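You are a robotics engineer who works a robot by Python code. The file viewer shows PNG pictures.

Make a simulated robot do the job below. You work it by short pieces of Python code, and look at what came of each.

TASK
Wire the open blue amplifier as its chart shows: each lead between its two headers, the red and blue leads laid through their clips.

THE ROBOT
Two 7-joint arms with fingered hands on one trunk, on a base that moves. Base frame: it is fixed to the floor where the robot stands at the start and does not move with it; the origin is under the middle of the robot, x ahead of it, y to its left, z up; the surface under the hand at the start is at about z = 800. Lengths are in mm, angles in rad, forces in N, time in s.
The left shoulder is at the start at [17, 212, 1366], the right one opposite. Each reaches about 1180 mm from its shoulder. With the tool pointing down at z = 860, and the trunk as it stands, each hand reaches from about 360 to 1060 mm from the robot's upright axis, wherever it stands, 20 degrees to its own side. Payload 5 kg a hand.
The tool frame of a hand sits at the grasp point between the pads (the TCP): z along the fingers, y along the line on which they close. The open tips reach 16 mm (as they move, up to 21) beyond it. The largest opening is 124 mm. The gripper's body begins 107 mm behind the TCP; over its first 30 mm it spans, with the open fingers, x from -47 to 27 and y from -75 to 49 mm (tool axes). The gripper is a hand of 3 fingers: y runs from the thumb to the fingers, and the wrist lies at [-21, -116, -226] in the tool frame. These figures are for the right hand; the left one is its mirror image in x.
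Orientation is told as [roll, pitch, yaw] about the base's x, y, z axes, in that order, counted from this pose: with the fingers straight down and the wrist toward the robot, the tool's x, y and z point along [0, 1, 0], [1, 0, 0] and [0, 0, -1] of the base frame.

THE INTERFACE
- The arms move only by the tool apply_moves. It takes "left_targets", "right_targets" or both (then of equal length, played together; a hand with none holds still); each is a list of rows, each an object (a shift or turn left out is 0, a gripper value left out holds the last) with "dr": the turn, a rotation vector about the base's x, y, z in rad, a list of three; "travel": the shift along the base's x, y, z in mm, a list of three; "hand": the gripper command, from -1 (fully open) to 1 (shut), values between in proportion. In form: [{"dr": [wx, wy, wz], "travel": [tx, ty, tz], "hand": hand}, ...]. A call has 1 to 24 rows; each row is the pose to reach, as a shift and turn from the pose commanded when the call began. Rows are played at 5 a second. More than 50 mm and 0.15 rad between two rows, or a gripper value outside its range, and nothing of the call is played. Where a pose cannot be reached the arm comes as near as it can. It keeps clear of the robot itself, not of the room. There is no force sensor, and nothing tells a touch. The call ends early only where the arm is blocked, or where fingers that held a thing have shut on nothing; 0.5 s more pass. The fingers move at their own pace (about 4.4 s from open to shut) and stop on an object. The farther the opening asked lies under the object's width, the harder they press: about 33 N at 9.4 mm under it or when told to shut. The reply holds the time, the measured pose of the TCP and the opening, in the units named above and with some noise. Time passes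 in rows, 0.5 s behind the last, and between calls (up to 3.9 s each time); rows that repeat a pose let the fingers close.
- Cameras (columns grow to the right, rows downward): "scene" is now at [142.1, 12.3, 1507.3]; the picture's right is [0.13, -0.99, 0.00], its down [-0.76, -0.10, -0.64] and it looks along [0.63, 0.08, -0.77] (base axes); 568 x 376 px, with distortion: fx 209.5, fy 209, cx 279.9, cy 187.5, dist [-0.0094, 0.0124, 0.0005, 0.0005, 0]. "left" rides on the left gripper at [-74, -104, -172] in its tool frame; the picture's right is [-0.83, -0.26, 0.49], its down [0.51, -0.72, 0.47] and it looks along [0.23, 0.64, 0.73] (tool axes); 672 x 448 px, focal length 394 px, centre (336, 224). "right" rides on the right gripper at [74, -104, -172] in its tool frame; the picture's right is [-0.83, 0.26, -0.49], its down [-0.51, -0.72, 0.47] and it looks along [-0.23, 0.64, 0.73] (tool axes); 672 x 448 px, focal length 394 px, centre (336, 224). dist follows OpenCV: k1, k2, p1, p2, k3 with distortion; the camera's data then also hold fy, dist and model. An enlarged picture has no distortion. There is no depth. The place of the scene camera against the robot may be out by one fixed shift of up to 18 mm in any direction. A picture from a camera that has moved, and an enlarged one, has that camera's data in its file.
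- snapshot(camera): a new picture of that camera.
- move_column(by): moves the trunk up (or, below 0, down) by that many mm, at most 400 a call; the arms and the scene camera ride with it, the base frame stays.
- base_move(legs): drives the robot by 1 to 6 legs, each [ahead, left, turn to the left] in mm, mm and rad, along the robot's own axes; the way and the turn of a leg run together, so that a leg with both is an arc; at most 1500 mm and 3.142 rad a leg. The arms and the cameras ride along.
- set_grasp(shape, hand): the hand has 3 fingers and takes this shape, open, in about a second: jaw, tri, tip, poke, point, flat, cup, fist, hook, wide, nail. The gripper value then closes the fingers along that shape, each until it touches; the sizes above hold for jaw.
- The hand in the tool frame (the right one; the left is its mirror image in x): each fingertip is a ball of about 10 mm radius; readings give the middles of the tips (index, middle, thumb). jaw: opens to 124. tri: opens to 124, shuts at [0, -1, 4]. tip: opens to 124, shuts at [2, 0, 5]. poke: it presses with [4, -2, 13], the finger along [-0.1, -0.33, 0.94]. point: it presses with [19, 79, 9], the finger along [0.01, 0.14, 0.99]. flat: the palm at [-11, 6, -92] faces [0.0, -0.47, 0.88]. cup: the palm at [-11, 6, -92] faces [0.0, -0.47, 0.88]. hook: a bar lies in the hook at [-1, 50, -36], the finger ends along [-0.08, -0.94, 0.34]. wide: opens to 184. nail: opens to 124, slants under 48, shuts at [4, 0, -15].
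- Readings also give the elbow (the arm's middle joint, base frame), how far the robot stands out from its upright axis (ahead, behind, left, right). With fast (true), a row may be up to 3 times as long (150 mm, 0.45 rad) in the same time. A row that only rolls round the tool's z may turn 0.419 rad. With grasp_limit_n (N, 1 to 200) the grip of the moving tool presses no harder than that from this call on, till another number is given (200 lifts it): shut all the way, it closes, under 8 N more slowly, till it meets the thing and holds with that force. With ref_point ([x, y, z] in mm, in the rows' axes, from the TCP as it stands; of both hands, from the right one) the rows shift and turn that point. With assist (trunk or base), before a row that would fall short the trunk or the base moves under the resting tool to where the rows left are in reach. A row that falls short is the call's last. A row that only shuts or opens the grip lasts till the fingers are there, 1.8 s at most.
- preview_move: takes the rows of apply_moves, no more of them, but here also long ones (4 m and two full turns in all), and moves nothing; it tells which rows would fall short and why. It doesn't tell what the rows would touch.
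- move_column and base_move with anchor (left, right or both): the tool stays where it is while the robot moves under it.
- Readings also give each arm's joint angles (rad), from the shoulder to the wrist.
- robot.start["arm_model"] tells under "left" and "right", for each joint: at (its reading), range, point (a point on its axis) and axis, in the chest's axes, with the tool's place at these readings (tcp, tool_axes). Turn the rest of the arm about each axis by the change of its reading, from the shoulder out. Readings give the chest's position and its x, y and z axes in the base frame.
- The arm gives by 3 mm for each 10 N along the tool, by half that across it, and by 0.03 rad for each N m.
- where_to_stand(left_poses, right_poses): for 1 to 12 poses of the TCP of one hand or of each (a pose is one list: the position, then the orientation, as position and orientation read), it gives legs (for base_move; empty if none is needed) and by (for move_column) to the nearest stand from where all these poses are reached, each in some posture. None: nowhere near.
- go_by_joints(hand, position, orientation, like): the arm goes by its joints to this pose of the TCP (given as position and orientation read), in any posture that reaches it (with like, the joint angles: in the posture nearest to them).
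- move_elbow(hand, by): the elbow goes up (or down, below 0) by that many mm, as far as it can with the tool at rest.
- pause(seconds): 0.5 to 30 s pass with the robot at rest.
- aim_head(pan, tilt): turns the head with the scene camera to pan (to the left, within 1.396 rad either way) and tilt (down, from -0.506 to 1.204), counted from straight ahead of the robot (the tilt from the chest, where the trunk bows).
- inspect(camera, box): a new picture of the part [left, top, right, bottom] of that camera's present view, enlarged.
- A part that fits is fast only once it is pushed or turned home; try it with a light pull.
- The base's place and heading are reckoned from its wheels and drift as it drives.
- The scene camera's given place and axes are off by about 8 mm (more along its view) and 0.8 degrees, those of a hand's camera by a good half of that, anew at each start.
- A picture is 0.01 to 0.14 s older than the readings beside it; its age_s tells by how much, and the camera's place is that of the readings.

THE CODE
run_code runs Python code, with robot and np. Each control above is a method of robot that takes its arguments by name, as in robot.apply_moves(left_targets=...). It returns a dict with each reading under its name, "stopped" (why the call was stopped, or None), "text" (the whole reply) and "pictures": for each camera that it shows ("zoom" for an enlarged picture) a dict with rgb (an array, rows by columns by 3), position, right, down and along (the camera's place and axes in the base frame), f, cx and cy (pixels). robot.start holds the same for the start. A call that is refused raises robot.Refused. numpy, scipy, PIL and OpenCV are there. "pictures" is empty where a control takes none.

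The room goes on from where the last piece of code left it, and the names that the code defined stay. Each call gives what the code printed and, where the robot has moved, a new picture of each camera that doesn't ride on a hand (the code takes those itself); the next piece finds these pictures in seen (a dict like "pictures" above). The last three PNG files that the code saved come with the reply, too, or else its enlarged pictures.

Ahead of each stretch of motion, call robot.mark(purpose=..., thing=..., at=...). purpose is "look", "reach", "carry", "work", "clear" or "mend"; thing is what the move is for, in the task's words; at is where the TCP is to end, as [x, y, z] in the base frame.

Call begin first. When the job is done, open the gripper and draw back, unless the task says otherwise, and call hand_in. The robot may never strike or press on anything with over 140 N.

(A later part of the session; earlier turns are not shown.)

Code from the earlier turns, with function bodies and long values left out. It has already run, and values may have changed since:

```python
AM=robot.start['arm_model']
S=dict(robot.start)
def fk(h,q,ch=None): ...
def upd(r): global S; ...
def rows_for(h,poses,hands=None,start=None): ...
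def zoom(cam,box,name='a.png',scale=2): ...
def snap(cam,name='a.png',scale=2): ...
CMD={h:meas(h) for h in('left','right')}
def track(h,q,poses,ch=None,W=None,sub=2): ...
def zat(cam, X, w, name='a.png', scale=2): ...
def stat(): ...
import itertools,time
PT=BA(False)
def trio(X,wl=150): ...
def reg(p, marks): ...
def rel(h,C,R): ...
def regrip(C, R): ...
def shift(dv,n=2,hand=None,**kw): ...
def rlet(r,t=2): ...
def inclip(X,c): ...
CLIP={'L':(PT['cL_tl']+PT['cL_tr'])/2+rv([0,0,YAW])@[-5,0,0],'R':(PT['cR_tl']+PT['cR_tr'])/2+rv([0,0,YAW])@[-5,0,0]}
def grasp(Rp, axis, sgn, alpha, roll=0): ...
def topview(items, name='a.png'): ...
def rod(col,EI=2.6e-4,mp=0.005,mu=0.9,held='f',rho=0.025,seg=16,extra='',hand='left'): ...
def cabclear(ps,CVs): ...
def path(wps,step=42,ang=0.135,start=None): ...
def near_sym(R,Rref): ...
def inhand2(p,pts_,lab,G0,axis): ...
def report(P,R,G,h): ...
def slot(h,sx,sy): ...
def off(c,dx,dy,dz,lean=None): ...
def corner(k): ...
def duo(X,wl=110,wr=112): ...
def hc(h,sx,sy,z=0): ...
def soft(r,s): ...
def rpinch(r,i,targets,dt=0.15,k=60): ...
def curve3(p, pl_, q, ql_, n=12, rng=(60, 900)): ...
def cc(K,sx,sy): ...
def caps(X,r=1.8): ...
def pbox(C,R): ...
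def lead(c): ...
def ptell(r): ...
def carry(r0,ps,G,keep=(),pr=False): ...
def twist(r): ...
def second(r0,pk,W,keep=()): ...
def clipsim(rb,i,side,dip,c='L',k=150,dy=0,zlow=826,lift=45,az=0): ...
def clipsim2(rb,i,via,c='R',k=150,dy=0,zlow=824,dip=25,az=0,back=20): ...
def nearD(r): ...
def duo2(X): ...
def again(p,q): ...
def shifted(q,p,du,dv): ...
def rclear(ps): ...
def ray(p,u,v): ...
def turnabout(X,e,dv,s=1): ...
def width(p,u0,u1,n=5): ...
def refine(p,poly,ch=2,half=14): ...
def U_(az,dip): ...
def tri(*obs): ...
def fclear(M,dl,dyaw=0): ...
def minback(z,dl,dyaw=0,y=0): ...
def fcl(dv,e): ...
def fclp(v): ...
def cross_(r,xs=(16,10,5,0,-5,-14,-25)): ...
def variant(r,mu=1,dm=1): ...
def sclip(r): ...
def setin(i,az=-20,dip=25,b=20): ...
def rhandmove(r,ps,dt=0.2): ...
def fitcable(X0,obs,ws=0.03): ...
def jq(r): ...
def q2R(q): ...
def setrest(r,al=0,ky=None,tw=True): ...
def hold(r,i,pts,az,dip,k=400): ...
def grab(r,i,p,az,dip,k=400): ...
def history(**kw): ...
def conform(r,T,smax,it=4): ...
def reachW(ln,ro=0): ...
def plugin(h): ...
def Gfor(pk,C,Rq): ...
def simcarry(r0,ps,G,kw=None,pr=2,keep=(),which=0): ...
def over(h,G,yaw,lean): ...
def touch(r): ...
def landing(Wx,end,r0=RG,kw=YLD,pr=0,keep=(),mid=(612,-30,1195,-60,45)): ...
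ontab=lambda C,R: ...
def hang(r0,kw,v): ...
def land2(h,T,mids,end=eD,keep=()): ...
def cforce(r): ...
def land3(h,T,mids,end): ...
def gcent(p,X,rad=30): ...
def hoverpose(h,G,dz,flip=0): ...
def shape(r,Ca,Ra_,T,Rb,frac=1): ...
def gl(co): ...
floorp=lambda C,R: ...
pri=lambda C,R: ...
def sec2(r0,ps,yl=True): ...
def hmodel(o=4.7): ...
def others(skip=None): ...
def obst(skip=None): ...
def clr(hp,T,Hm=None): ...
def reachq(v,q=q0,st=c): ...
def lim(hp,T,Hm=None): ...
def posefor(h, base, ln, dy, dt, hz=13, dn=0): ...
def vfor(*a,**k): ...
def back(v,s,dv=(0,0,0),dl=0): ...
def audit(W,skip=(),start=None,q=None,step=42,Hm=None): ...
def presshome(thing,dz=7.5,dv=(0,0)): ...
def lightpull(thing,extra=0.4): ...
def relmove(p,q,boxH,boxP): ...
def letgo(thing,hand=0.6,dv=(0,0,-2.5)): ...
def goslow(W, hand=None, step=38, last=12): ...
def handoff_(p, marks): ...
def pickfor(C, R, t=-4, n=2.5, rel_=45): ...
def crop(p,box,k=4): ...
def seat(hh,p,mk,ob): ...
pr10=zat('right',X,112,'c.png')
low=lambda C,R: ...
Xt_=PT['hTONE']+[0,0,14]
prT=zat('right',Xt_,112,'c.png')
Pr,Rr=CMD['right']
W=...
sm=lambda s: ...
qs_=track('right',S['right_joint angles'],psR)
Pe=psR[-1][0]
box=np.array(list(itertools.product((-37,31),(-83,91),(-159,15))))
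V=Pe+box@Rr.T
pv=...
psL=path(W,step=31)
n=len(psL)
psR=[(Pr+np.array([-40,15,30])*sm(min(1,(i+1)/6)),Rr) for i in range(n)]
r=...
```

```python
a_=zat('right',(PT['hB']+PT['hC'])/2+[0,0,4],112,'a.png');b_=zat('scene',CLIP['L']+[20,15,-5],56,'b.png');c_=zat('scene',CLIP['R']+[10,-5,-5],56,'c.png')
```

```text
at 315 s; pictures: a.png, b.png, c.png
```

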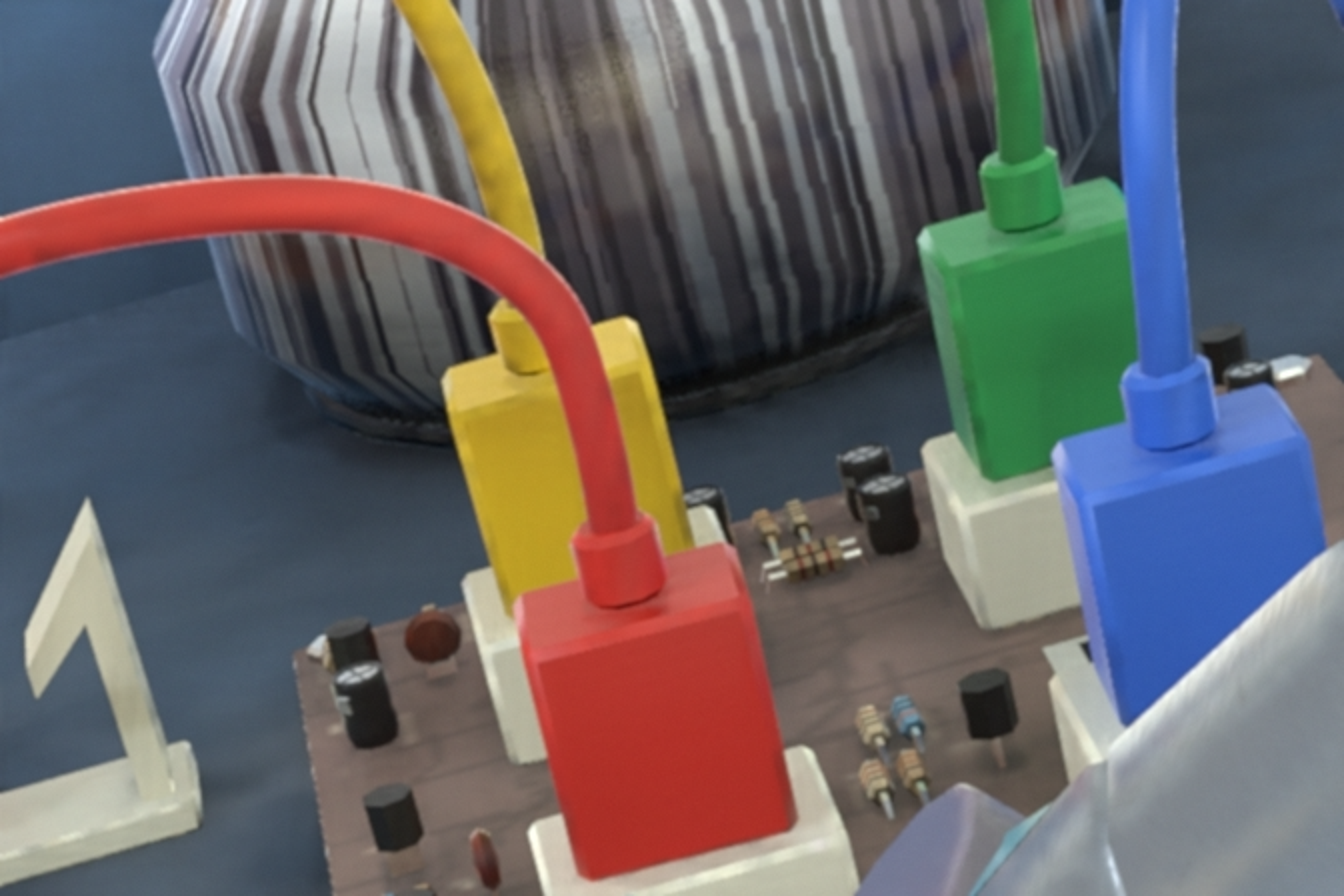

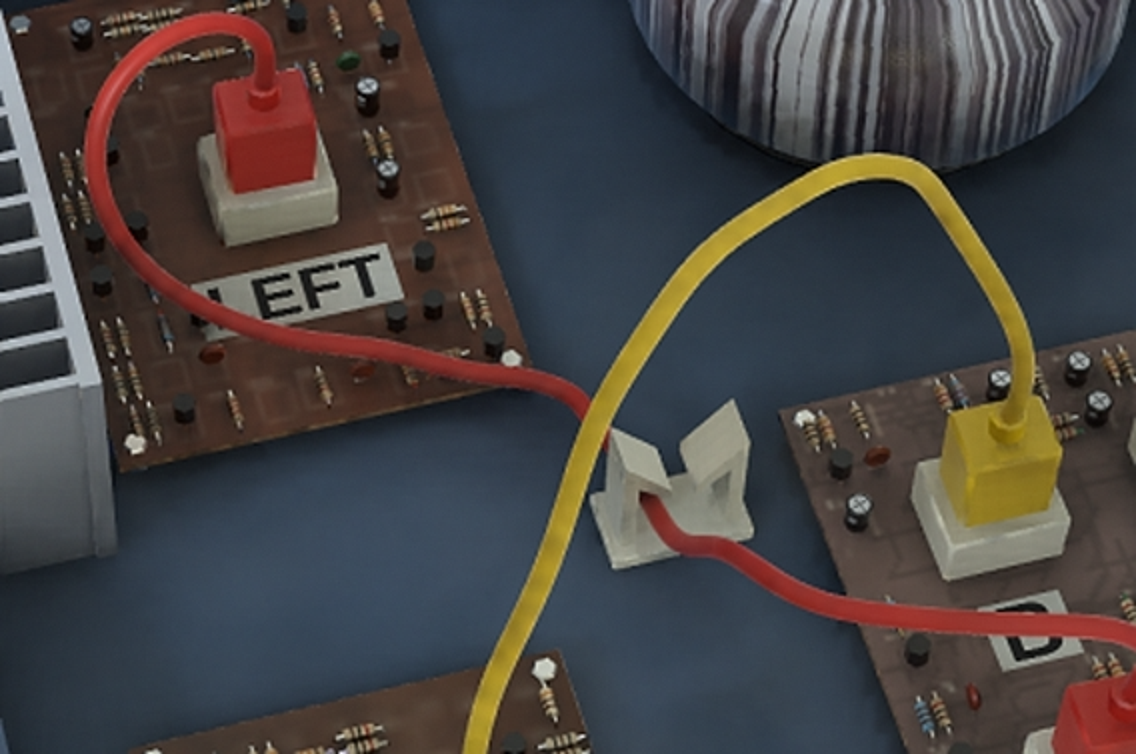

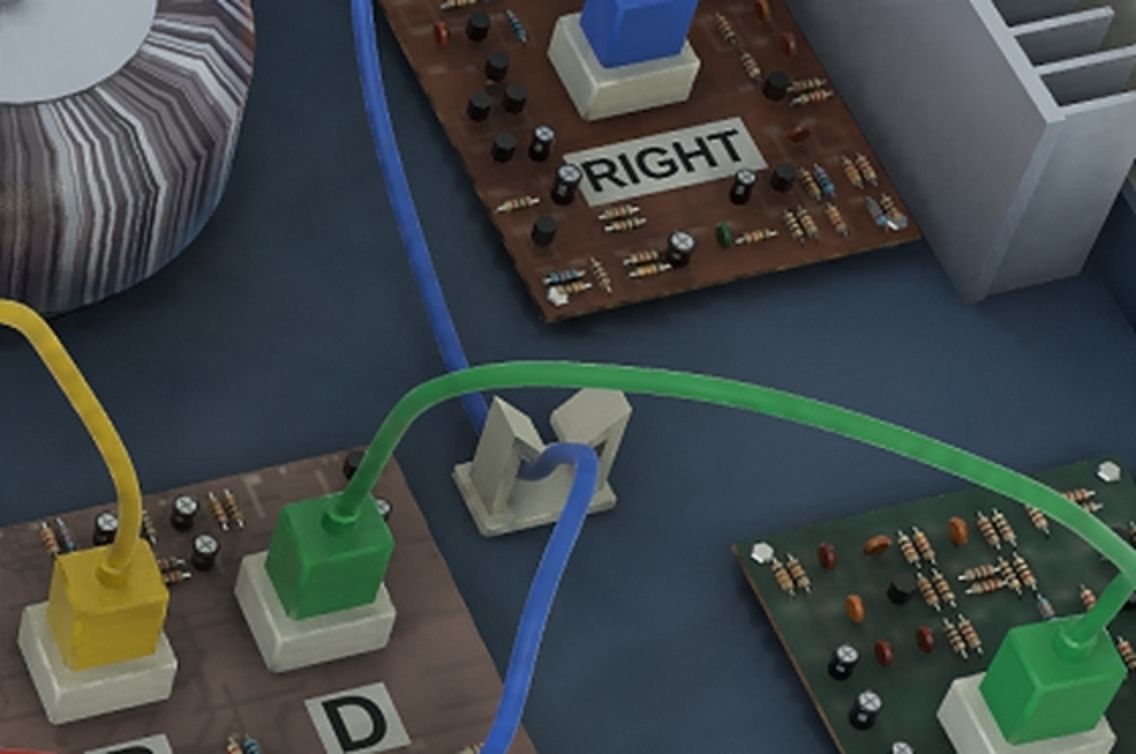

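Request:
hand_in()

```text
Handed in.
```

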